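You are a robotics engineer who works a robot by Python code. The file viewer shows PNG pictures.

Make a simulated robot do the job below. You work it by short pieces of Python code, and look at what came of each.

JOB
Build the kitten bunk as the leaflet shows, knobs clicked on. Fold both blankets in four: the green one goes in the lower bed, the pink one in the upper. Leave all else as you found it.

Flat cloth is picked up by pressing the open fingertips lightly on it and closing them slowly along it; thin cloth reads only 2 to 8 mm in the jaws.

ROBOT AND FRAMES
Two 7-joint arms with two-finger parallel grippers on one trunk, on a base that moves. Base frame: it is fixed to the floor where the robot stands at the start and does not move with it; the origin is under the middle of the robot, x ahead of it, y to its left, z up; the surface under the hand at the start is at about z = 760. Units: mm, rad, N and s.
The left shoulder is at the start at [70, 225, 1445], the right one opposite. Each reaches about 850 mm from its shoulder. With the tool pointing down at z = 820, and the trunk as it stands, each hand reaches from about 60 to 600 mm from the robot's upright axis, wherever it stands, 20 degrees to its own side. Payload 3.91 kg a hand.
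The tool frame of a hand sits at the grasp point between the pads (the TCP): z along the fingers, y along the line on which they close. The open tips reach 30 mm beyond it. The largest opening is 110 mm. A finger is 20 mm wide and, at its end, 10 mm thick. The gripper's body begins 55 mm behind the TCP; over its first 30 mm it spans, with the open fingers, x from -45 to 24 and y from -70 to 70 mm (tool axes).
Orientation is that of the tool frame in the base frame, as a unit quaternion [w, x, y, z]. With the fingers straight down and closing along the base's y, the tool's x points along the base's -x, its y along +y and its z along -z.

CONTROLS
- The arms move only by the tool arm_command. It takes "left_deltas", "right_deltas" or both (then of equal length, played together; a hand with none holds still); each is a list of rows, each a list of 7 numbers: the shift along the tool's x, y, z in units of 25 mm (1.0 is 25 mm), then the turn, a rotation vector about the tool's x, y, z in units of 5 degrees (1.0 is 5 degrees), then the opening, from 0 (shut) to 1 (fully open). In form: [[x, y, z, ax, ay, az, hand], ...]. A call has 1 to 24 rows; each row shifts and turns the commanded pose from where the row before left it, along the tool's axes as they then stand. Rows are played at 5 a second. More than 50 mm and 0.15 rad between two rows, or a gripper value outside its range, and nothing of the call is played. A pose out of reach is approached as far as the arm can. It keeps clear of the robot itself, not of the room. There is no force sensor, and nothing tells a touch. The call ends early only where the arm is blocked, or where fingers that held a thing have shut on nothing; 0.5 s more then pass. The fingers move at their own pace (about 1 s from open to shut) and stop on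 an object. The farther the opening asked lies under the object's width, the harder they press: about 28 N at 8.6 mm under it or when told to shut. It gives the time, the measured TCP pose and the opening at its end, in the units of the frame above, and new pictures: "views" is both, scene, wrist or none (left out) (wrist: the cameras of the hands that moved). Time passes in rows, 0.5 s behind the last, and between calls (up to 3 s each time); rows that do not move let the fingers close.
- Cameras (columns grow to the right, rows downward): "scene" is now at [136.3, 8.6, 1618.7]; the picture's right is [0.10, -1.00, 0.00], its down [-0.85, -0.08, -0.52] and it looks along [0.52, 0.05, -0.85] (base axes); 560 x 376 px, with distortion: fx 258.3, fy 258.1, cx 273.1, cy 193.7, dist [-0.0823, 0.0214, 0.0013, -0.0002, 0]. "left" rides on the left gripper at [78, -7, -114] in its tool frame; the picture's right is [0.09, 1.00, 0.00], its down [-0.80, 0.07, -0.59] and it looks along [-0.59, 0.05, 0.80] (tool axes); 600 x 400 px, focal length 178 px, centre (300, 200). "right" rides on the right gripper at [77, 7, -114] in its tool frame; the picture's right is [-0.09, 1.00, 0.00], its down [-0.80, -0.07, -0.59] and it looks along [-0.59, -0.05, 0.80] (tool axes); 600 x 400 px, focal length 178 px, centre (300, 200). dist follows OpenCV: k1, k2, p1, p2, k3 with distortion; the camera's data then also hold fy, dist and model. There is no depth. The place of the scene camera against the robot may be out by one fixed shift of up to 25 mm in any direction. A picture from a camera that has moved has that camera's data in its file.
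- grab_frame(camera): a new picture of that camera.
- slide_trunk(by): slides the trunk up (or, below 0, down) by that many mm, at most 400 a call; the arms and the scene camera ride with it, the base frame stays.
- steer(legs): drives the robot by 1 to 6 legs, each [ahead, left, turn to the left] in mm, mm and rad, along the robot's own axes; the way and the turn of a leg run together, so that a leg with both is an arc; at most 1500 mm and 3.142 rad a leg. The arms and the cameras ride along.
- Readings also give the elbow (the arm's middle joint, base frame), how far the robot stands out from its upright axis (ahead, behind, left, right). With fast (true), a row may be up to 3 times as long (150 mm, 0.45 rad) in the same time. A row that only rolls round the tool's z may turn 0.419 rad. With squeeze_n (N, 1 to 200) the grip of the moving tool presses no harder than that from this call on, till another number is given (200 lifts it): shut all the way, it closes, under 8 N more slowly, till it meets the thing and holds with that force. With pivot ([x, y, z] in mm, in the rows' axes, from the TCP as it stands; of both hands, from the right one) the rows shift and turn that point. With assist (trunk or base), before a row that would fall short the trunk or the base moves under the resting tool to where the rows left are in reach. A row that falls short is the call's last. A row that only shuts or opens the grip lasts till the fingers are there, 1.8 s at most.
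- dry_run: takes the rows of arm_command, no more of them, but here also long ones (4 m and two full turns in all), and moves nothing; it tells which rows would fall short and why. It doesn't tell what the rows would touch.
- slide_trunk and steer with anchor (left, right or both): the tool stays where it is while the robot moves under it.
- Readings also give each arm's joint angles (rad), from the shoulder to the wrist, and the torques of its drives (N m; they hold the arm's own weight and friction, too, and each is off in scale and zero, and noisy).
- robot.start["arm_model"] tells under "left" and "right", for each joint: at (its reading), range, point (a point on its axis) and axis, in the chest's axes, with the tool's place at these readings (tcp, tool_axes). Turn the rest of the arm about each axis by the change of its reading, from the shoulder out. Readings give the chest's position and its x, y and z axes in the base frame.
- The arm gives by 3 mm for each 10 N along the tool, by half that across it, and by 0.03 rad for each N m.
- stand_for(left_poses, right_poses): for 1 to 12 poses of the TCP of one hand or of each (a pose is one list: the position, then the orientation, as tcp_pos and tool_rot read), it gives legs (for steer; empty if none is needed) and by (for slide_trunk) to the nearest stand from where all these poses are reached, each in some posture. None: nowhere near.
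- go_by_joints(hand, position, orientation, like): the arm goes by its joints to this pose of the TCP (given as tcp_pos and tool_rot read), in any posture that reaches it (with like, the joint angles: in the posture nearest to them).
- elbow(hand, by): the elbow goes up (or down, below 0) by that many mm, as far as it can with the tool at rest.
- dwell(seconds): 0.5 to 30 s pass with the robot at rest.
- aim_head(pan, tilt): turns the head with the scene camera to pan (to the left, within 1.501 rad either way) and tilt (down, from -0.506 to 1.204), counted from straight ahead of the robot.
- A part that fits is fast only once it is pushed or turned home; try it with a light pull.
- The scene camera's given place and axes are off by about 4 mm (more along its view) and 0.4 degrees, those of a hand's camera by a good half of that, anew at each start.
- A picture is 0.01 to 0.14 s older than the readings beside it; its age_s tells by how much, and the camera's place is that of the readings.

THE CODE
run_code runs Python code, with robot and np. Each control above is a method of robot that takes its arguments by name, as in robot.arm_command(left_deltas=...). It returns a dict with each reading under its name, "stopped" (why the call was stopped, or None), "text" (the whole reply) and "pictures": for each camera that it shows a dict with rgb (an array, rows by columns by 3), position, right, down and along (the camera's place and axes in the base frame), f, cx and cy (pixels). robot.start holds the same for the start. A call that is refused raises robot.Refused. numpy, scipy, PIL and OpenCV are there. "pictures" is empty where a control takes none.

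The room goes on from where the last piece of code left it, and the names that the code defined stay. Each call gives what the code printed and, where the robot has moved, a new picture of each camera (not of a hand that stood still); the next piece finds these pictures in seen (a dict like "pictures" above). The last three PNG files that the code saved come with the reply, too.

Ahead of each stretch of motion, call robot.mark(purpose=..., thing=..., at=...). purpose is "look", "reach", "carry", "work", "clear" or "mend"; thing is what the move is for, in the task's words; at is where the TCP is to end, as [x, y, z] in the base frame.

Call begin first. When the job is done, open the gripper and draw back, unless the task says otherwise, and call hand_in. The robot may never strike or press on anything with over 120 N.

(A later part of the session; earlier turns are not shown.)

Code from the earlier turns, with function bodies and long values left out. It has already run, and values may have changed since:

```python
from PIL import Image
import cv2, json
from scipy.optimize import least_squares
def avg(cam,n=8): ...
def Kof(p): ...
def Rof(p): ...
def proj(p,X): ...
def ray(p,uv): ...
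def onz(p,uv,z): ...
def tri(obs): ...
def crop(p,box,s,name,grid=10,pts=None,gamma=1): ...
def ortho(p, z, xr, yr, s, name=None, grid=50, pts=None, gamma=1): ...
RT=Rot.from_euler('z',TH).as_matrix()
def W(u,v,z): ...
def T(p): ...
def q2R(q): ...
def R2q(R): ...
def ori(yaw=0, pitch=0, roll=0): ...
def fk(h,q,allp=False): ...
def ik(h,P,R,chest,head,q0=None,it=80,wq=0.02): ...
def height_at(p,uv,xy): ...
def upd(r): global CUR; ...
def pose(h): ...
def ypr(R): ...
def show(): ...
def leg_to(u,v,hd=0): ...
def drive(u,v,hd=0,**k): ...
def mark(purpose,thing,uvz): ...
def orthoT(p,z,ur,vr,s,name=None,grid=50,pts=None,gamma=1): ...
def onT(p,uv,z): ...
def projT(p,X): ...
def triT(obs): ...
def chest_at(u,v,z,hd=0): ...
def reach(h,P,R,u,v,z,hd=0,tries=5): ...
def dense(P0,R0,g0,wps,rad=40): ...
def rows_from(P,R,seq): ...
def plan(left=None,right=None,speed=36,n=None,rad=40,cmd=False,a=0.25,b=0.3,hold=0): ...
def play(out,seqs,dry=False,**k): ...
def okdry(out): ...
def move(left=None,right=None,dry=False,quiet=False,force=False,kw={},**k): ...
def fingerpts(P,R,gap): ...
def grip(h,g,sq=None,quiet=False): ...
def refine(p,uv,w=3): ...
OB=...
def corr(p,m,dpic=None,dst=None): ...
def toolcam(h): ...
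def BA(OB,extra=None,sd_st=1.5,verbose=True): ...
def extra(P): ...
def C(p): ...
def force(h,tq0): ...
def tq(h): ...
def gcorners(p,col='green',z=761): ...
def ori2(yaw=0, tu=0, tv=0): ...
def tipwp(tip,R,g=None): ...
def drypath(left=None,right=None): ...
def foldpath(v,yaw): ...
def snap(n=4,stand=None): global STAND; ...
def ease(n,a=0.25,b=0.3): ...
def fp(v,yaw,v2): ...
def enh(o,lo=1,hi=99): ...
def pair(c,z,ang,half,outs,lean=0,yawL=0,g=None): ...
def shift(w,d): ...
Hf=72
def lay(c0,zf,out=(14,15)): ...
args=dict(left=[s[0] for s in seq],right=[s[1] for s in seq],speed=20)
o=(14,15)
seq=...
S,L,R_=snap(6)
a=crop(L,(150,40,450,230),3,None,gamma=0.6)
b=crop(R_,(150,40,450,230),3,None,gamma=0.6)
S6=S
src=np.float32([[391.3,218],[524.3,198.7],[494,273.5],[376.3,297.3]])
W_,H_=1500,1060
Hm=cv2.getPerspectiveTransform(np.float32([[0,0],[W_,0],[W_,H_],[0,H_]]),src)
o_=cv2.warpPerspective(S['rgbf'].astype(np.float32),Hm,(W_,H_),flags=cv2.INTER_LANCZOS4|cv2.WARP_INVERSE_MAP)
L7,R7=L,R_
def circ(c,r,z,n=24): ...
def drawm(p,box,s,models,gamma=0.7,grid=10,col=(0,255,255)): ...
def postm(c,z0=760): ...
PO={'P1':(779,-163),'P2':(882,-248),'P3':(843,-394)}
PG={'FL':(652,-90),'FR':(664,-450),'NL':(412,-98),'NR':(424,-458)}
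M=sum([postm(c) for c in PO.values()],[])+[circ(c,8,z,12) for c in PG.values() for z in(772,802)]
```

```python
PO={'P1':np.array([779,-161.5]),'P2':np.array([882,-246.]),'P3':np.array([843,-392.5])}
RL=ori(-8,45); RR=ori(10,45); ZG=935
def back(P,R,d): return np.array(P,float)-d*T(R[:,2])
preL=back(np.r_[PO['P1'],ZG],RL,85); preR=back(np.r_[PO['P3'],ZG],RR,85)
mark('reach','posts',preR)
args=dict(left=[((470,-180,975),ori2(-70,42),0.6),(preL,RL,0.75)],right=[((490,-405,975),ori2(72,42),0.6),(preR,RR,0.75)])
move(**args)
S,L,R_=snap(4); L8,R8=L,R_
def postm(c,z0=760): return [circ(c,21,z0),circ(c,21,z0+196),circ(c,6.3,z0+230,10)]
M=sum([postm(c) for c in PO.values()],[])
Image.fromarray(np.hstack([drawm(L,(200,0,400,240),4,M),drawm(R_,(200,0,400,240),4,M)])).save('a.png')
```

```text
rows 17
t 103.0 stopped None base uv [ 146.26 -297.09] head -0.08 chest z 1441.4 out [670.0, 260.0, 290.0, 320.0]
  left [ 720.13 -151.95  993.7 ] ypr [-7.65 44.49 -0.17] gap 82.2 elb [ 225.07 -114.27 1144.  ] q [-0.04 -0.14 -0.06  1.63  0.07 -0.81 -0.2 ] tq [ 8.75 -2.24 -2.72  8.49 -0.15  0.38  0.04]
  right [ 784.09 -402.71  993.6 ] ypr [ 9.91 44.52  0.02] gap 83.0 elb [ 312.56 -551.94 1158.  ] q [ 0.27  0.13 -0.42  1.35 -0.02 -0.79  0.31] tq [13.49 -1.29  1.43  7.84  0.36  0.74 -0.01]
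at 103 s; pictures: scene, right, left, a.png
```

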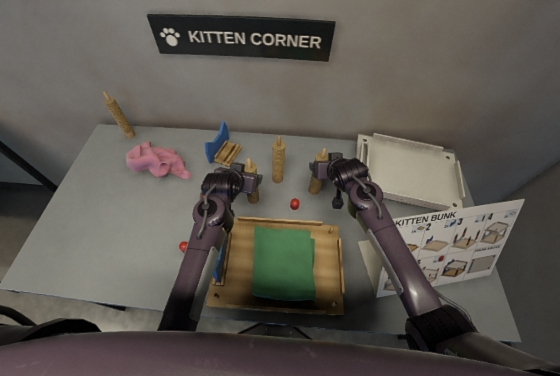

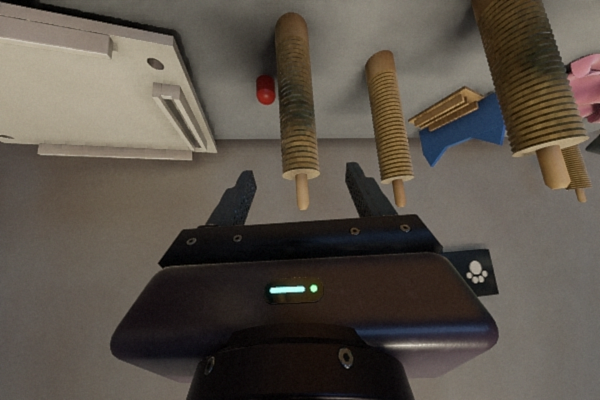

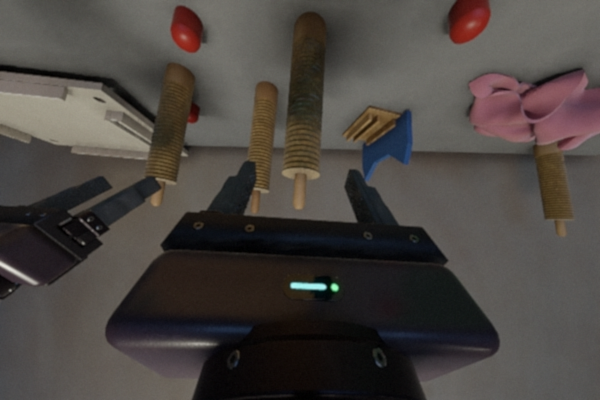

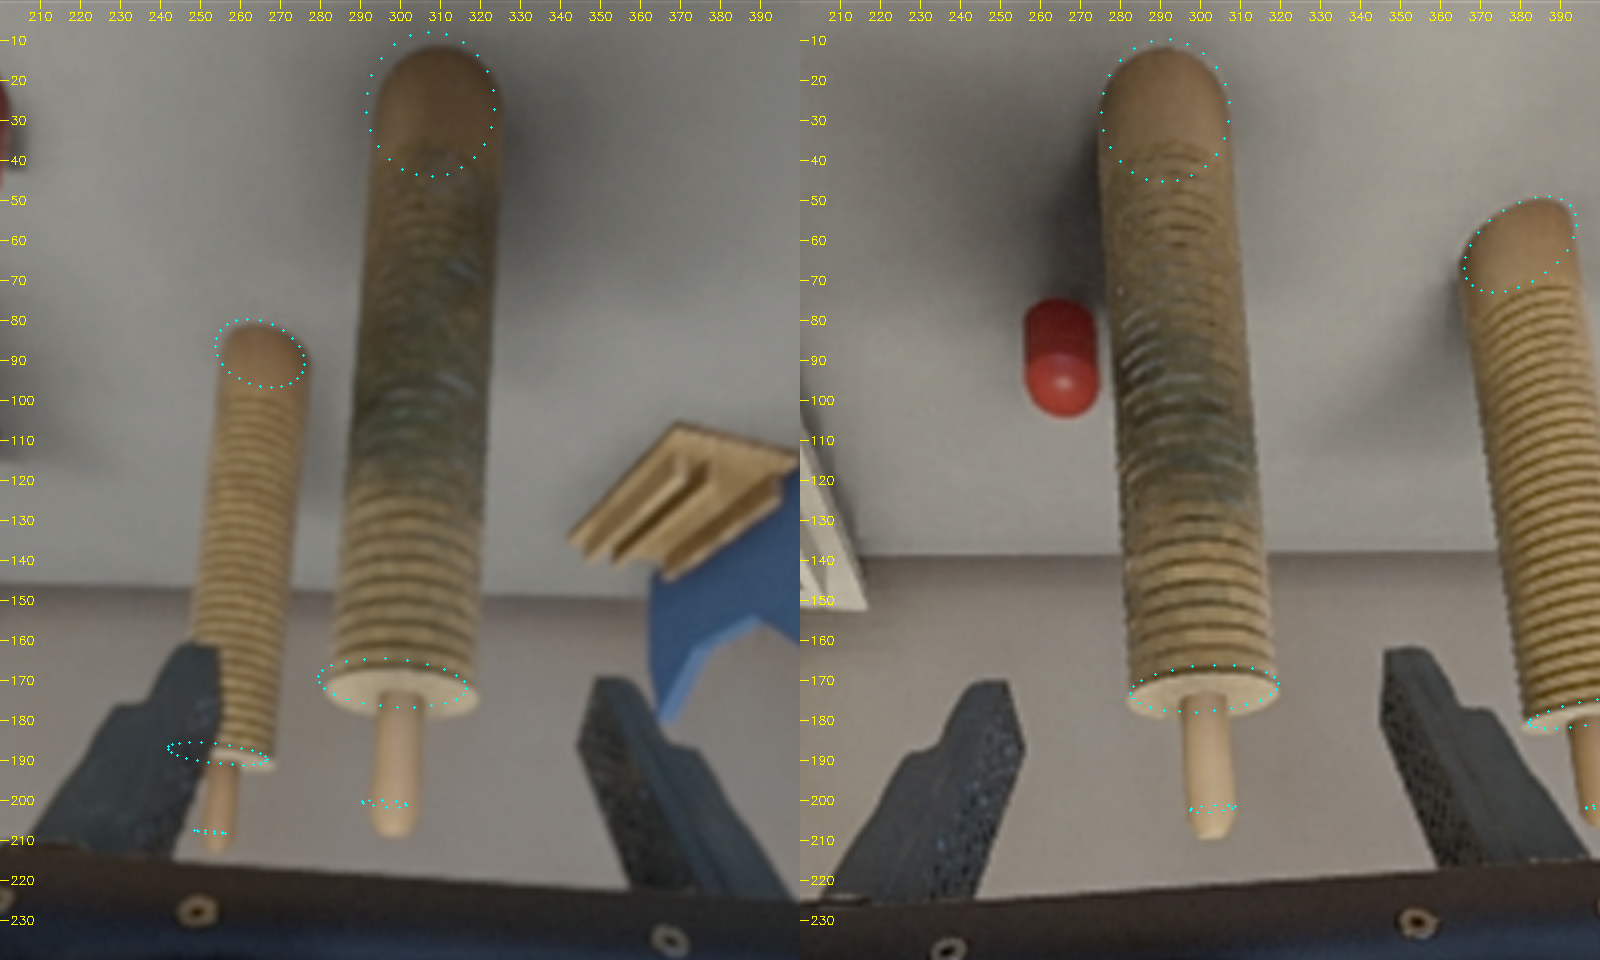

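```python
def tiles(items,name,w=16,s=11,cols=5,gamma=0.7):
    ims=[]
    for p,X,lab in items:
        uv=projT(C(p),X)[0]; x,y=int(round(uv[0])),int(round(uv[1]))
        o=crop(p,(x-w,y-w,x+w,y+w),s,None,grid=5,pts=[uv],gamma=gamma); cv2.putText(o,lab+' %.1f %.1f'%tuple(uv),(45,o.shape[0]-6),0,0.5,(255,255,255),1); ims.append(o)
    while len(ims)%cols: ims.append(np.zeros_like(ims[0]))
    Image.fromarray(np.vstack([np.hstack(ims[i:i+cols]) for i in range(0,len(ims),cols)])).save(name)
it=[]
for k in('P1','P2','P3'):
    for p,n in((L8,'L8'),(R8,'R8'),(L7,'L7'),(R7,'R7')): it.append((p,np.r_[PO[k],998],k+n))
tiles(it,'a.png',cols=4)
```

```text
at 103 s; pictures: a.png
```

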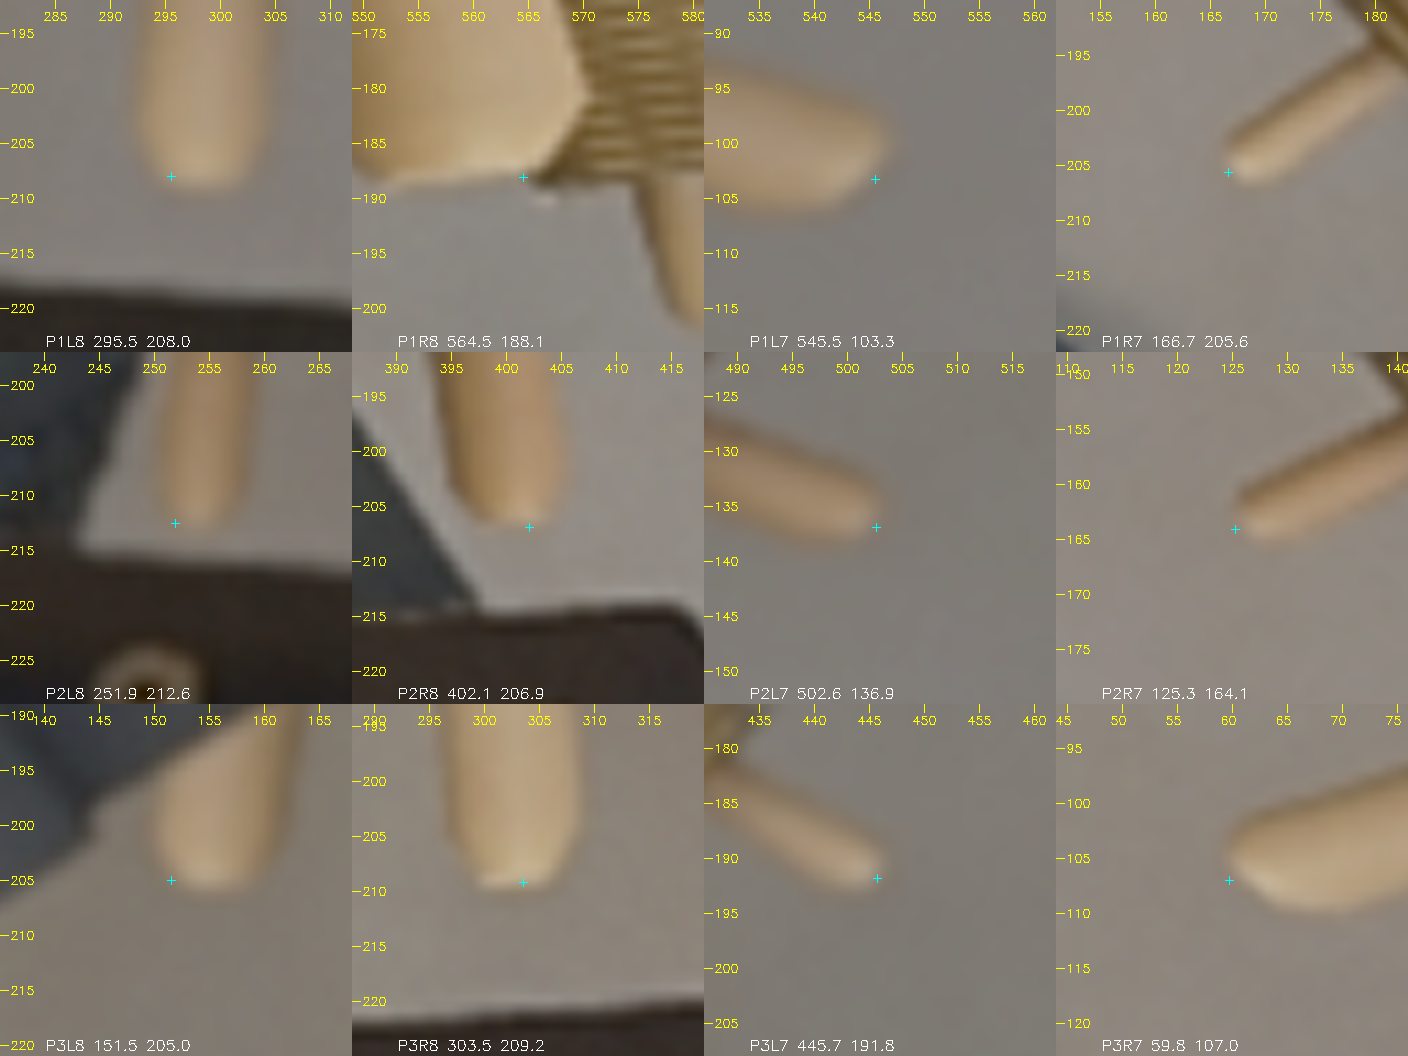

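```python
OB['t1']=[(L8,(298,208.4)),(R8,(558.5,188)),(L7,(544.3,102.7)),(R7,(167.7,205.2))]
OB['t2']=[(L8,(254,212.6)),(R8,(400.7,206.4)),(L7,(501.8,136.4)),(R7,(126.3,163.5))]
OB['t3']=[(L8,(155.2,205.2)),(R8,(302.6,209.1)),(L7,(445,191.7)),(R7,(62.3,107))]
OB['t3b']=OB.pop('P3tip')
OB['pFR4']=[(R7,(201.5,46)),(S6,(331.2,227.8))]
OB['pNR4']=[(R7,(343.5,69.7))]
def extra2(P):
    e=extra(P); z=np.array([P[k][2] for k in('t1','t2','t3')]); e+=list((z-z.mean())/.3)
    e+=[(P['pFR4'][2]-P['pFL'][2])/.5,(P['pNR4'][2]-P['pFL'][2])/.5]
    return e
MNT2,PT,DS=BA(OB,extra2)
for k in('t1','t2','t3','pFR4','pNR4','pFL','cNL','gNR'): print(k,PT[k])
MNT=MNT2
for k in('t1','t2','t3'): print(k,triT([(C(p),uv) for p,uv in OB[k]]))
print(onT(C(R7),[(201.5,46),(343.5,69.7)],802))
```

```text
rms 0.2507025939088245
s [-9.06 -1.77  0.24] [-0.01  0.19 -0.32]
l [-1.56  0.49 -0.73] [0.03 0.22 0.05]
r [ 0.   -1.26 -2.75] [-0.18  0.11  0.15]
stands [[ 0.38 -0.81 -0.01]
 [ 0.33  0.19 -0.02]
 [-0.77  0.55  0.03]
 [-0.   -0.    0.  ]
 [-0.    0.    0.  ]]
t1 [ 781.61 -159.38  997.78]
t2 [ 885.23 -244.43  997.69]
t3 [ 846.46 -392.19  997.74]
pFR4 [ 663.45 -450.89  803.95]
pNR4 [ 423.27 -457.87  803.94]
pFL [649.7  -90.2  803.94]
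cNL [380.2  -70.64 773.56]
gNR [386.42  80.62 760.94]
t1 (array([ 781.52, -159.47,  997.71]), [array([-0.5, -0.6]), array([ 0., -0.]), array([ 0.6, -0.5]), array([-0.2,  0.1])])
t2 (array([ 885.64, -244.68,  997.48]), [array([-0.4, -0.3]), array([-0.5,  0. ]), array([ 0.3, -0.3]), array([0. , 0.3])])
t3 (array([ 846.46, -392.52,  997.69]), [array([-0.7, -0.3]), array([ 0.2, -0.3]), array([ 0.4, -0.4]), array([-0.9, -0.3])])
[[ 666.76 -450.23  802.  ]
 [ 424.25 -457.22  802.  ]]
at 103 s; pictures: none, as the robot has not moved
```

```python
PO={'P1':np.array([781.6,-159.4]),'P2':np.array([885.3,-244.5]),'P3':np.array([846.4,-392.3])}
ZG=937
mark('reach','posts',np.r_[PO['P3'],ZG])
move(left=[(np.r_[PO['P1'],ZG],RL,0.56)],right=[(np.r_[PO['P3'],ZG],RR,0.56)],speed=20)
grip(['left','right'],0)
S,L,R_=snap(4); L9,R9=L,R_; GL=pose('left'); GR=pose('right')
def postm(c,z0=761): return [circ(c,21,z0),circ(c,21,z0+197),circ(c,4,z0+237,10)]
M=sum([postm(c) for c in PO.values()],[])
Image.fromarray(np.hstack([drawm(L,(200,0,400,240),4,M),drawm(R_,(200,0,400,240),4,M)])).save('a.png')
```

```text
rows 6
t 104.7 stopped None base uv [ 146.26 -297.09] head -0.08 chest z 1441.4 out [740.0, 260.0, 290.0, 290.0]
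  left [ 782.06 -158.84  937.1 ] ypr [-7.88 45.17  0.13] gap 63.2 elb [ 293.73 -113.04 1153.  ] q [ 0.19 -0.13 -0.03  1.21  0.04 -0.61 -0.17] tq [11.41 -2.34 -2.54  8.19 -0.19  0.46  0.11]
  right [ 846.91 -392.04  937.2 ] ypr [ 9.96 45.38 -0.19] gap 63.2 elb [ 383.55 -515.08 1192.  ] q [ 0.53  0.   -0.43  0.79 -0.01 -0.51  0.29] tq [16.37 -2.49  1.12  7.17  0.33  0.72  0.04]
t 106.6 stopped None base uv [ 146.26 -297.09] head -0.08 chest z 1441.4 out [730.0, 260.0, 290.0, 290.0]
  left [ 782.42 -159.45  936.6 ] ypr [-8.01 45.13  0.43] gap 43.2 elb [ 293.73 -113.04 1154.  ] q [ 0.19 -0.13 -0.03  1.2   0.05 -0.61 -0.17] tq [10.71 -2.68 -2.96  8.72 -0.22  0.41  0.08]
  right [ 847.05 -392.28  936.9 ] ypr [ 9.94 45.28 -0.15] gap 43.2 elb [ 383.55 -515.08 1192.  ] q [ 0.53  0.   -0.43  0.79 -0.01 -0.51  0.29] tq [17.34 -2.57  1.04  8.68  0.41  0.89  0.05]
at 107 s; pictures: scene, right, left, a.png
```

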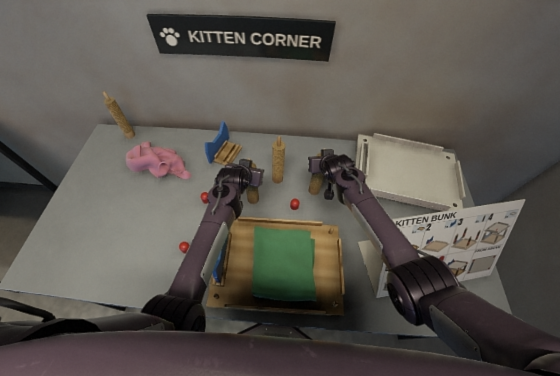

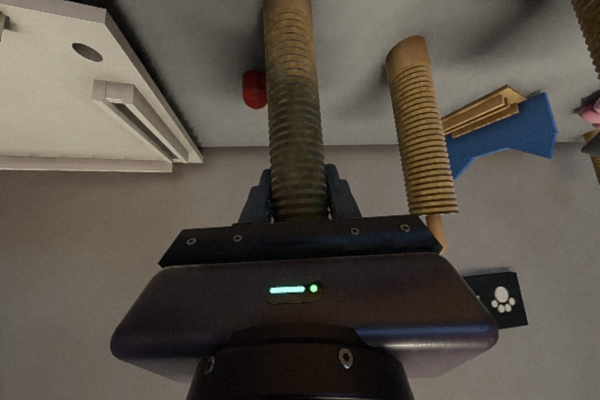

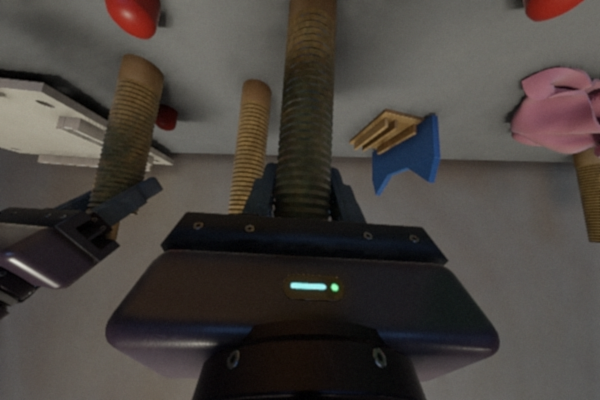

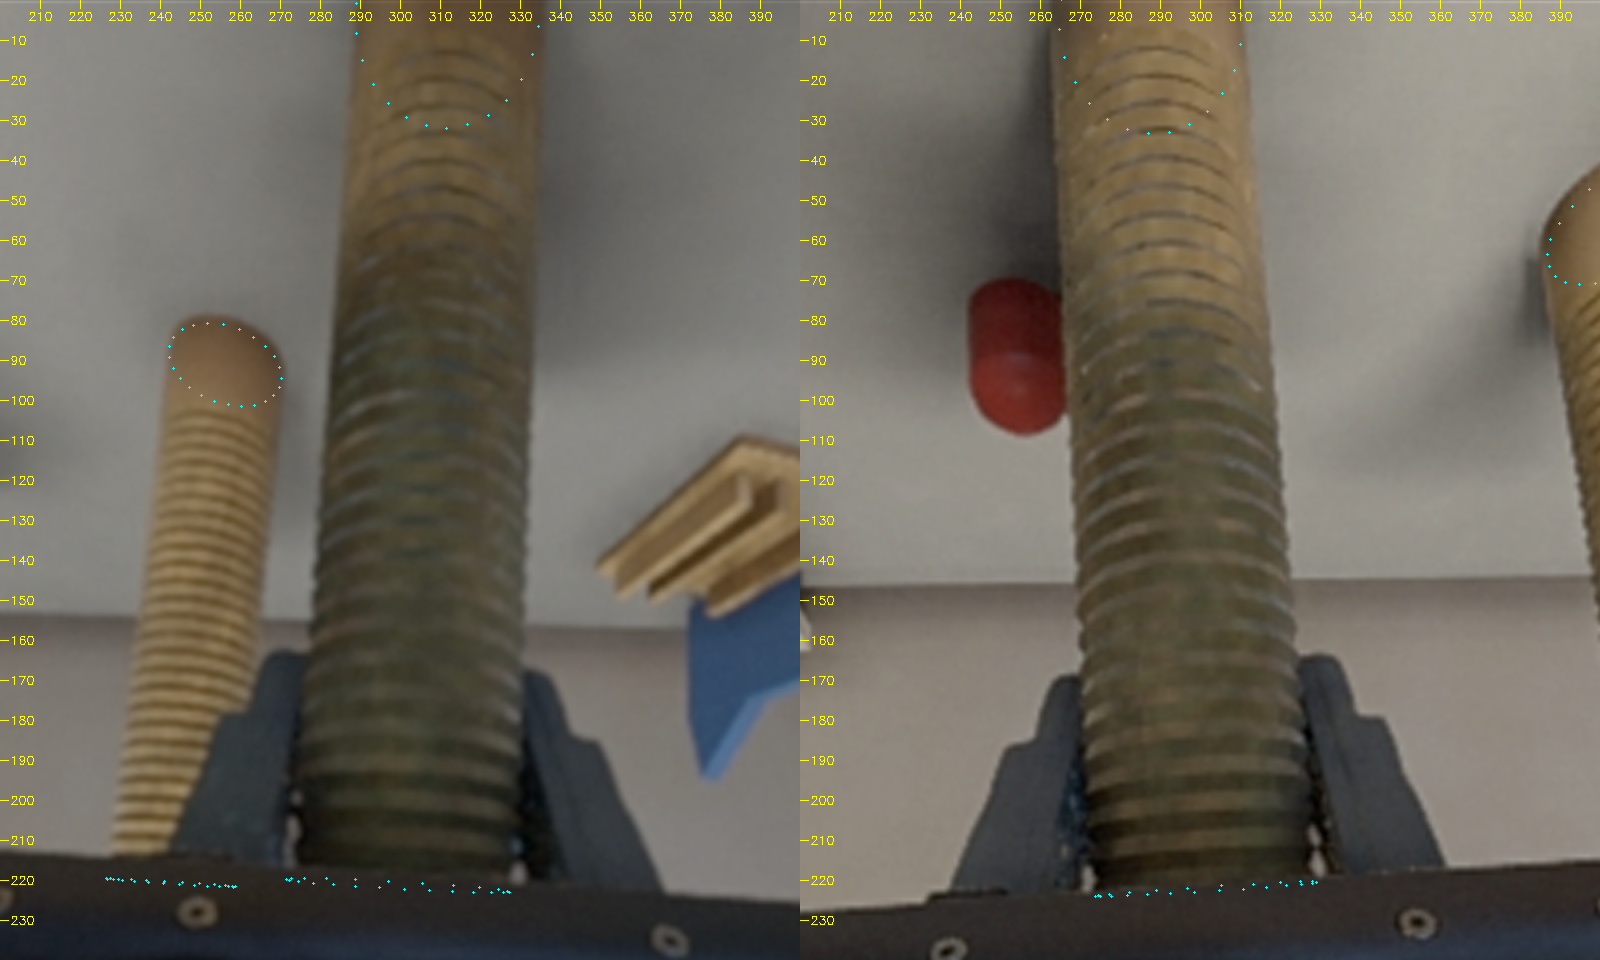

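```python
PG={'FL':np.array([652,-90.6]),'FR':np.array([664,-450.7]),'NL':np.array([412,-98.3]),'NR':np.array([423.8,-458.2])}
RL2=ori(-15,45.13); RR2=ori(15,45.28)
mark('carry','posts',np.r_[PG['FR'],990])
move(left=[((782,-159.4,1000),RL),((680,-105,1003),RL2),(np.r_[PG['FL']+[.8,-.2],990],RL2)],right=[((847,-392.3,1000),RR),((700,-440,1003),RR2),(np.r_[PG['FR']+[.6,.2],990],RR2)],speed=24,rad=25)
S,L,R_=snap(6); S10,L10,R10=S,L,R_
def held(h,pitch,off,down=175.7):
    P,R=pose(h); ax=R@np.array([np.sin(np.radians(pitch)),0,np.cos(np.radians(pitch))]); fw=R@np.array([-np.cos(np.radians(pitch)),0,np.sin(np.radians(pitch))])
    return T(P+ax*down+fw*off)
bl=held('left',45.13,-0.8); br=held('right',45.28,-0.6); print(bl,br)
def pegm(c): return [circ(c,6.5,773,14),circ(c,4,803.5,10)]
M=[circ(bl,22,bl[2],32),circ(br,22,br[2],32)]+pegm(PG['FL'])+pegm(PG['FR'])
def around(p,X,w,s,M):
    uv=projT(C(p),X)[0]; x,y=int(uv[0]),int(uv[1]); return drawm(p,(x-w,y-w,x+w,y+w),s,M,grid=5)
Image.fromarray(np.vstack([np.hstack([around(R_,np.r_[PG['FL'],800],30,12,M),around(L,np.r_[PG['FR'],800],30,12,M)]),np.hstack([around(S,np.r_[PG['FL'],800],20,18,M),around(S,np.r_[PG['FR'],800],20,18,M)])])).save('a.png')
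```

```text
rows 14
t 110.4 stopped None base uv [ 146.26 -297.09] head -0.08 chest z 1442.2 out [550.0, 260.0, 300.0, 380.0]
  left [652.11 -89.47 990.  ] ypr [-15.12  45.18  -0.09] gap 43.2 elb [ 169.54 -112.83 1148.  ] q [-0.23 -0.15  0.24  1.81 -0.44 -0.81 -0.12] tq [ 6.3  -0.85 -2.64  9.43 -0.13  0.58  0.12]
  right [ 664.52 -450.85  991.3 ] ypr [15.13 45.49  0.06] gap 43.2 elb [ 194.83 -612.48 1156.  ] q [-0.14  0.33 -0.3   1.78 -0.17 -0.74  0.36] tq [ 8.61  0.86  2.13  8.65  0.51  0.93 -0.01]
[651.43 -89.48 814.3 ] [ 664.52 -450.71  815.6 ]
at 110 s; pictures: scene, right, left, a.png
```

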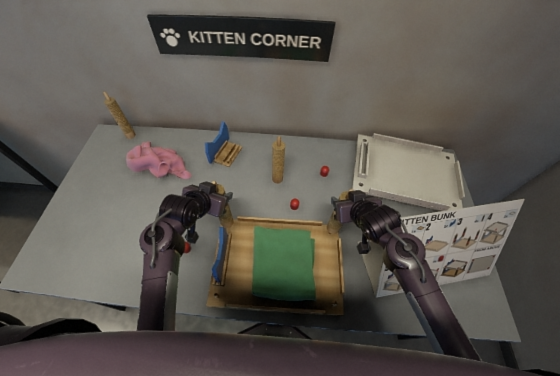

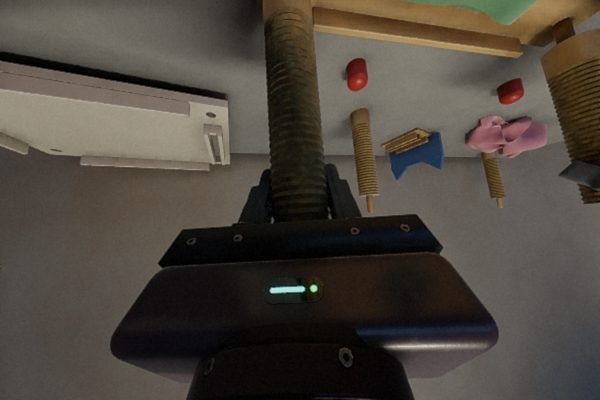

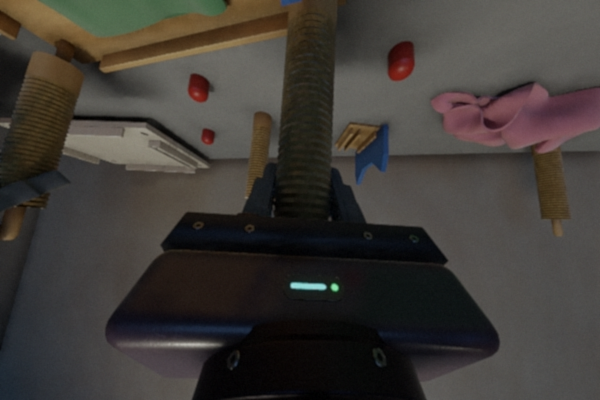

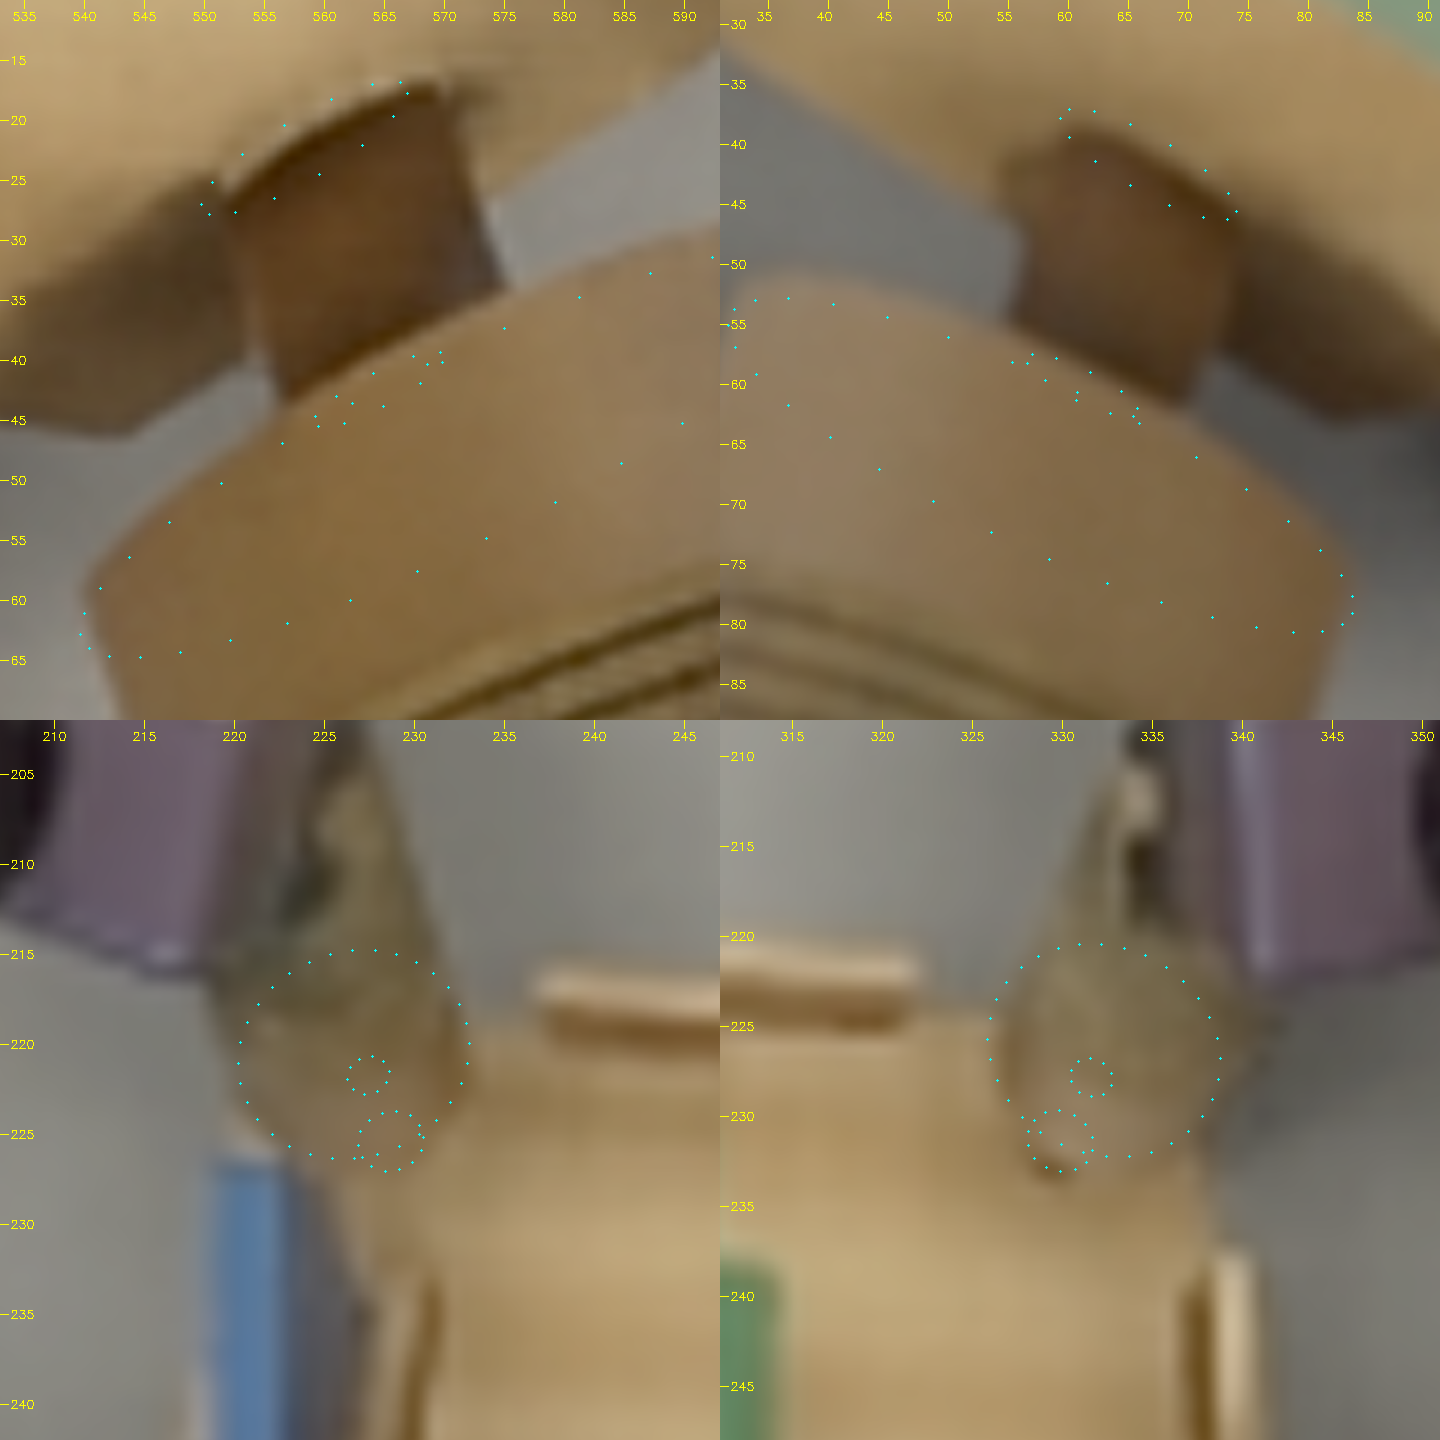

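```python
tl,tr=tq('left'),tq('right')
pl=np.array([651.6,-90.3]); pr=np.array([664.4,-450.8])
mark('carry','posts',np.r_[pr,948])
move(left=[(np.r_[pl,971],RL2)],right=[(np.r_[pr,971],RR2)],n=5)
print(force('left',tl),force('right',tr))
```

```text
rows 5
t 111.9 stopped None base uv [ 146.26 -297.09] head -0.08 chest z 1442.2 out [550.0, 260.0, 300.0, 380.0]
  left [651.95 -90.05 971.3 ] ypr [-15.12  45.18  -0.09] gap 43.2 elb [ 170.32 -109.93 1148.  ] q [-0.23 -0.14  0.23  1.76 -0.42 -0.76 -0.14] tq [ 5.63 -0.82 -2.18  9.79 -0.28  0.5   0.16]
  right [ 664.14 -450.33  970.8 ] ypr [14.85 45.28  0.36] gap 43.2 elb [ 196.58 -609.84 1155.  ] q [-0.13  0.32 -0.31  1.72 -0.15 -0.69  0.35] tq [ 7.31  2.08  2.09  8.49  0.54  0.68 -0.07]
[-2.98  0.22  2.07] [-2.91 -1.4   1.  ]
at 112 s; pictures: scene, right, left
```

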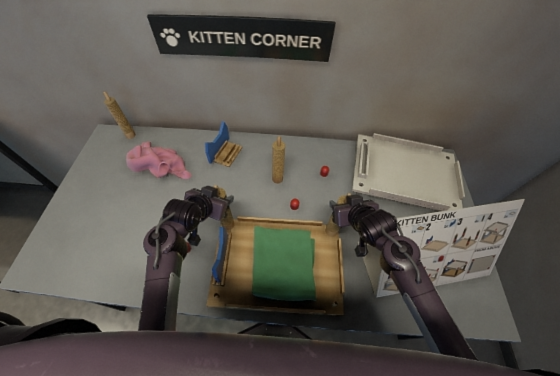

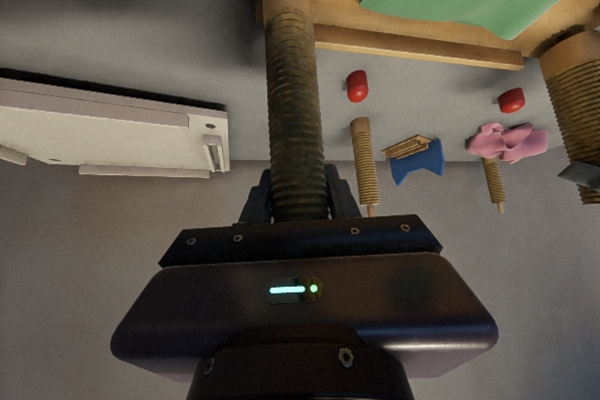

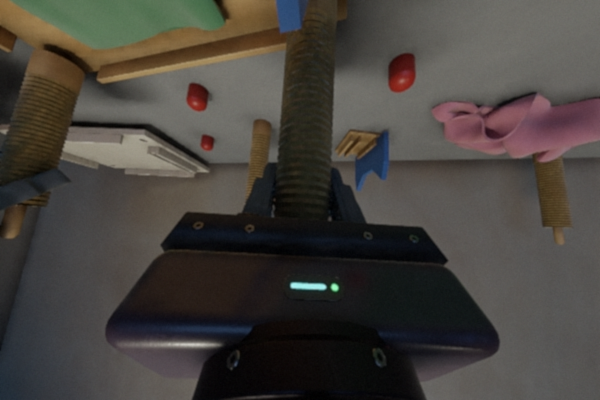

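```python
mark('work','posts',np.r_[pr,944])
move(left=[(np.r_[pl,943.5],RL2)],right=[(np.r_[pr,943.5],RR2)],n=6,cmd=True)
print(force('left',tl),force('right',tr))
S,L,R_=snap(4)
bl=held('left',45.13,-0.8); br=held('right',45.28,-0.6); print(bl,br)
M=[circ(PG['FL']+[-1.5,.5],22,773,32),circ(PG['FR'],22,773,32)]
Image.fromarray(np.hstack([around(R_,np.r_[PG['FL'],780],36,10,M),around(L,np.r_[PG['FR'],780],36,10,M)])).save('a.png')
```

```text
rows 6
t 113.2 stopped None base uv [ 146.26 -297.09] head -0.08 chest z 1443.1 out [550.0, 260.0, 300.0, 380.0]
  left [651.96 -90.78 953.6 ] ypr [-15.33  45.64   0.13] gap 43.2 elb [ 175.48 -106.14 1147.  ] q [-0.21 -0.13  0.23  1.68 -0.39 -0.7  -0.17] tq [-0.66  0.44  0.43  0.78  0.73 -0.98  0.04]
  right [ 664.39 -449.78  953.8 ] ypr [15.13 45.49  0.06] gap 43.4 elb [ 202.7  -606.31 1155.  ] q [-0.11  0.3  -0.33  1.65 -0.12 -0.64  0.33] tq [-0.28  3.6   0.9  -0.46 -0.24 -1.36  0.14]
[  6.17   1.59 -19.78] [  0.71  -1.11 -18.63]
[652.79 -90.72 777.9 ] [ 664.39 -449.64  778.1 ]
at 113 s; pictures: scene, right, left, a.png
```

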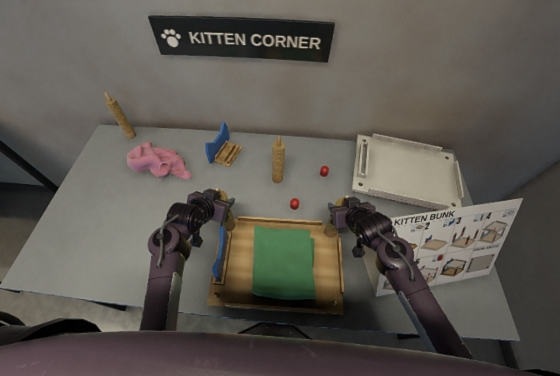

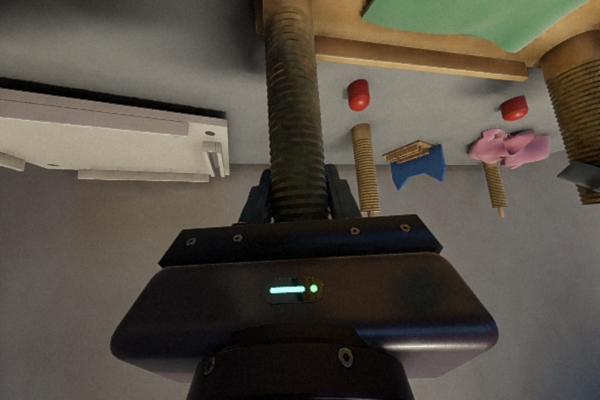

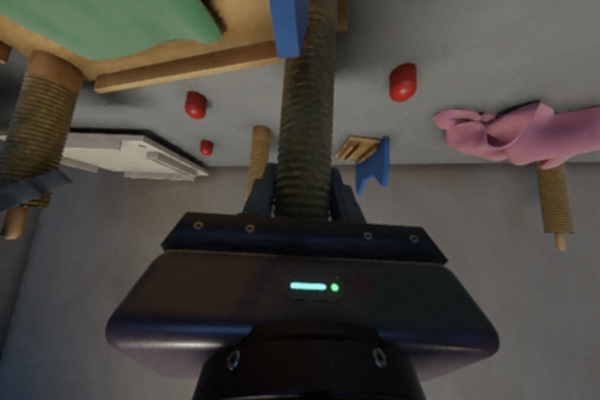

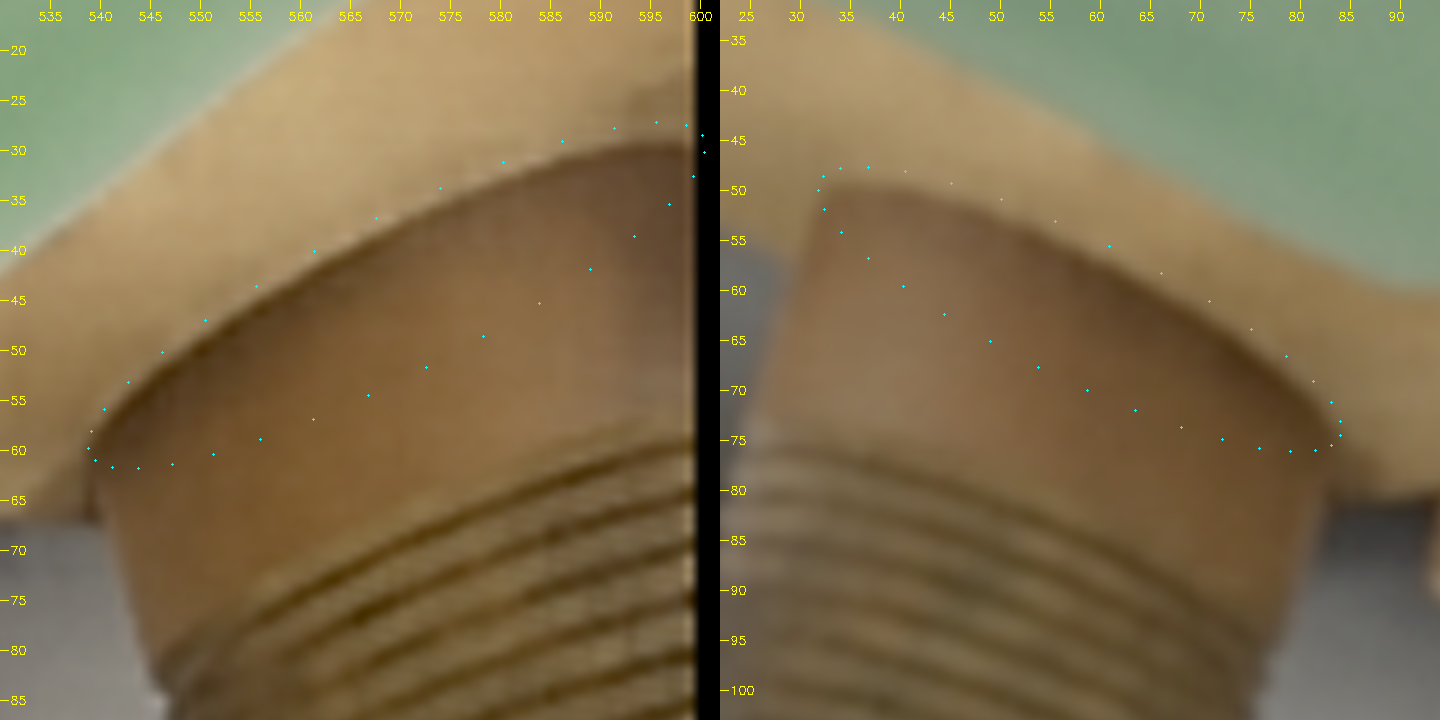

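```python
L11,R11=L,R_
def prof(p,c0,c1):
    g=p['rgbf'].mean(2); rows=np.arange(30,215); return np.array([g[r,int(round(np.interp(r,[0,210],[c0,c1])))-6:int(round(np.interp(r,[0,210],[c0,c1])))+7].mean() for r in rows])
ims=[crop(p,(270,90,340,220),5,None,grid=10,gamma=0.6) for p in (L9,L10,L11)]+[crop(p,(265,90,335,220),5,None,grid=10,gamma=0.6) for p in (R9,R10,R11)]
Image.fromarray(np.hstack([enh(i) for i in ims])).save('a.png')
crop(L11,(0,0,360,120),5,'b.png',gamma=0.6); crop(R11,(240,0,600,120),5,'c.png',gamma=0.6)
```

```text
at 113 s; pictures: b.png, c.png
```

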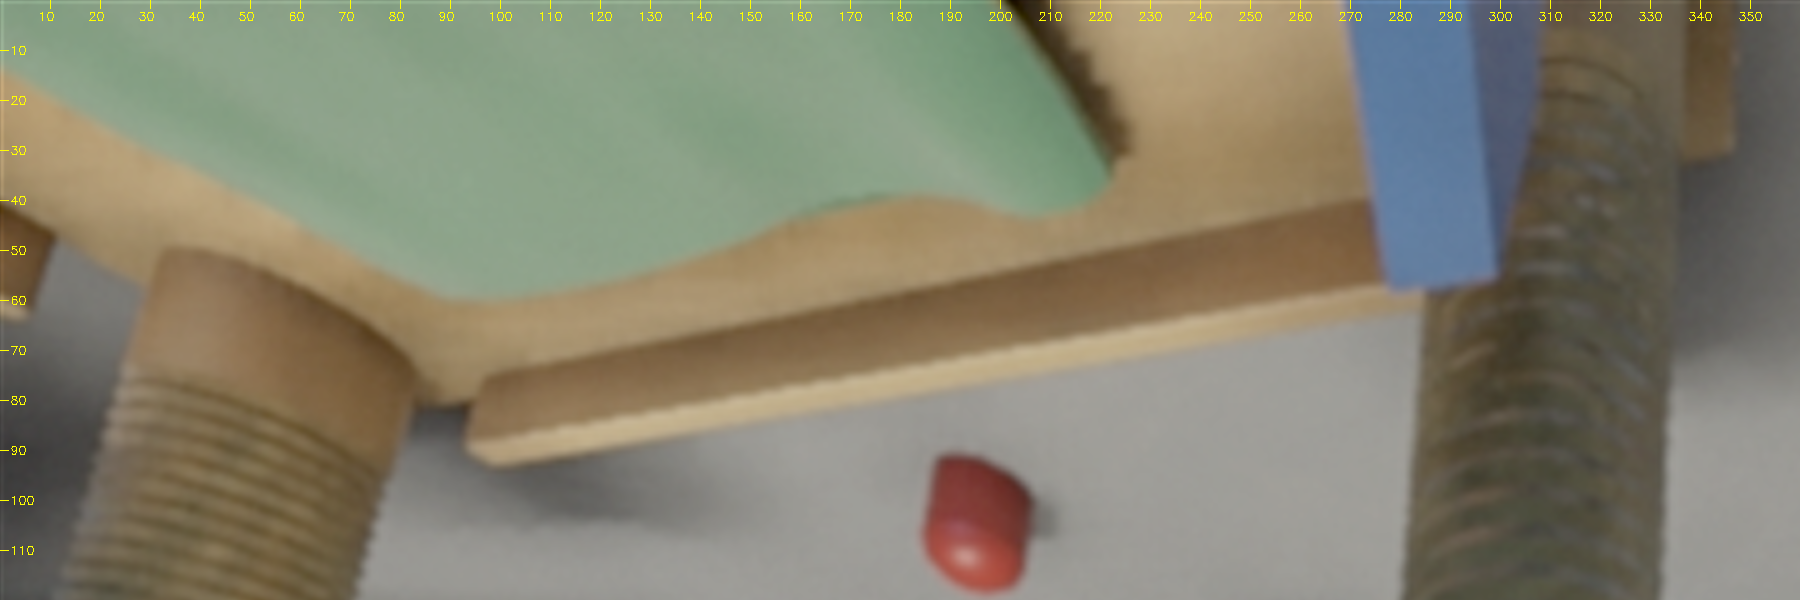

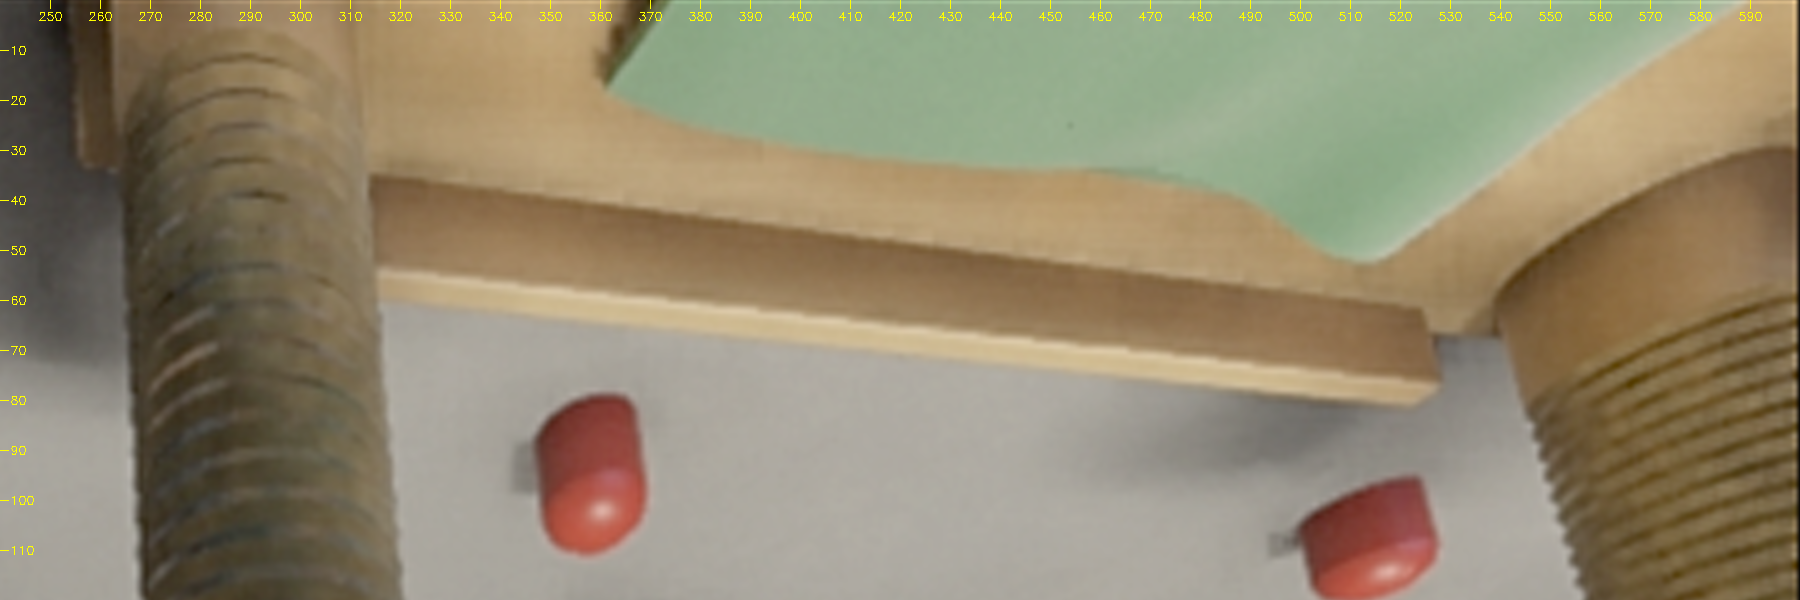

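```python
a=crop(L11,(20,40,110,100),10,None,grid=5,gamma=0.6); b=crop(R11,(510,20,600,80),10,None,grid=5,gamma=0.6)
Image.fromarray(np.hstack([a,b])).save('a.png')
for z in (771,773,775,777):
    A=onT(C(L11),(96.8,75.4),z)[0]; B=onT(C(R11),(524.3,61.8),z)[0]
    def fitc(p,uvs,z):
        X=onT(C(p),uvs,z)[:,:2]; s=least_squares(lambda c:np.linalg.norm(X-c,axis=1)-22,X.mean(0)+np.sign(X.mean(0)-T(p['position'])[:2])*10); return s.x,np.abs(s.fun).max()
    cR,e1=fitc(L11,[(33.5,49.4),(40,49.6),(50,52.5),(60,56.8),(70,62.5),(78,68),(83,73.5)],z); cL,e2=fitc(R11,[(539.3,58.5),(545,53),(555,45.7),(565,39.8),(575,34.8),(585,31.2),(595,29.3)],z)
    print(z,'rail',A,B,np.linalg.norm(A-B).round(1),'posts',cR,cL,np.linalg.norm(cR-cL).round(1),round(e1,1),round(e2,1))
```

```text
771 rail [ 690.18 -427.18  771.  ] [ 677.79 -112.06  771.  ] 315.4 posts [ 666.68 -458.61] [653.09 -83.05] 375.8 0.5 0.6
773 rail [ 688.51 -423.66  773.  ] [ 676.34 -115.62  773.  ] 308.3 posts [ 665.33 -455.03] [651.95 -86.64] 368.6 0.4 0.5
775 rail [ 686.85 -420.14  775.  ] [ 674.9  -119.19  775.  ] 301.2 posts [ 663.98 -451.46] [650.81 -90.23] 361.5 0.4 0.5
777 rail [ 685.18 -416.62  777.  ] [ 673.45 -122.75  777.  ] 294.1 posts [ 662.63 -447.89] [649.66 -93.82] 354.3 0.3 0.6
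at 113 s; pictures: a.png
```

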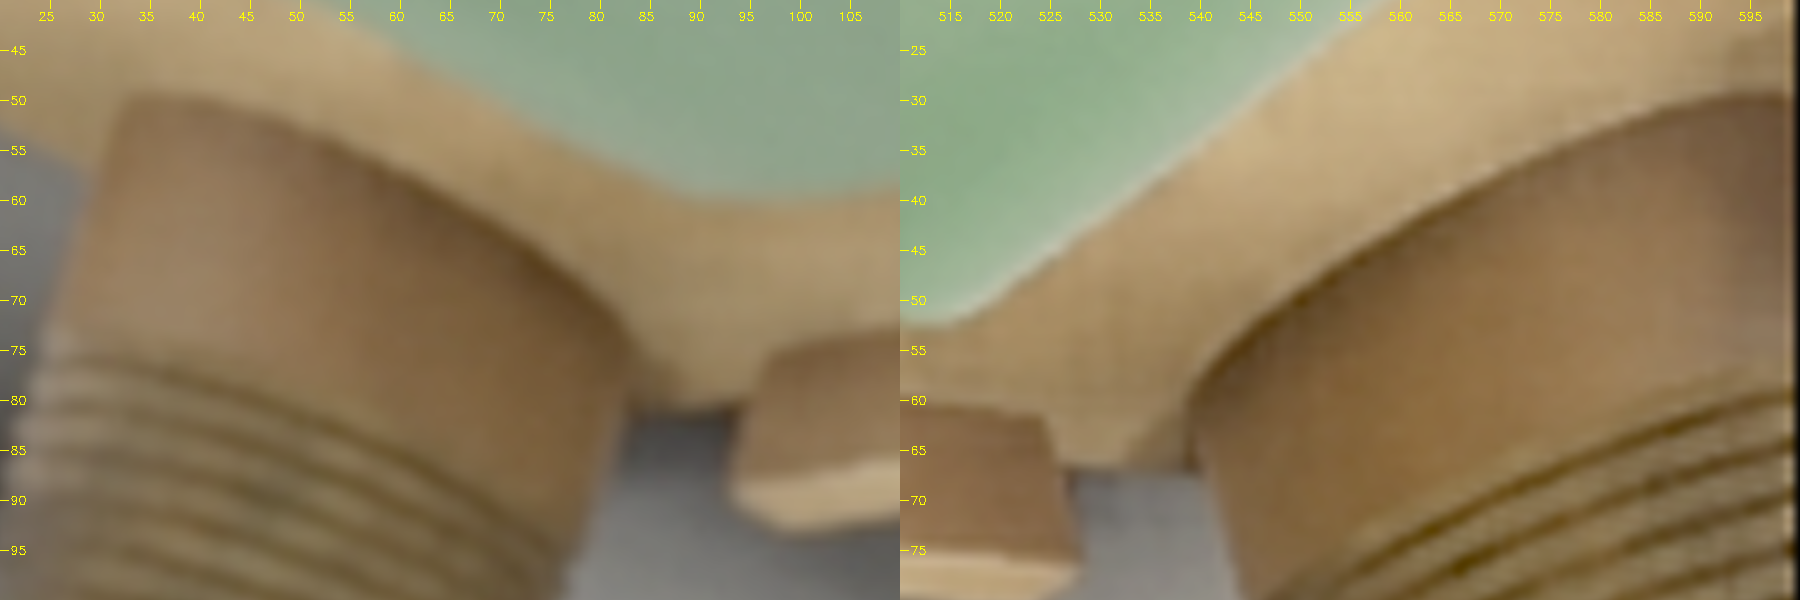

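```python
ims=[crop(p,(270,130,340,220),4,None,grid=10,gamma=0.6) for p in (L9,L10,L11)]+[crop(p,(265,130,335,220),4,None,grid=10,gamma=0.6) for p in (R9,R10,R11)]
ims2=[crop(p,(275,0,345,70),4,None,grid=10,gamma=0.6) for p in (L9,L10,L11)]+[crop(p,(255,0,325,70),4,None,grid=10,gamma=0.6) for p in (R9,R10,R11)]
Image.fromarray(np.vstack([np.hstack([enh(i) for i in ims2]),np.hstack([enh(i) for i in ims])])).save('d.png')
```

```text
at 113 s; pictures: d.png
```

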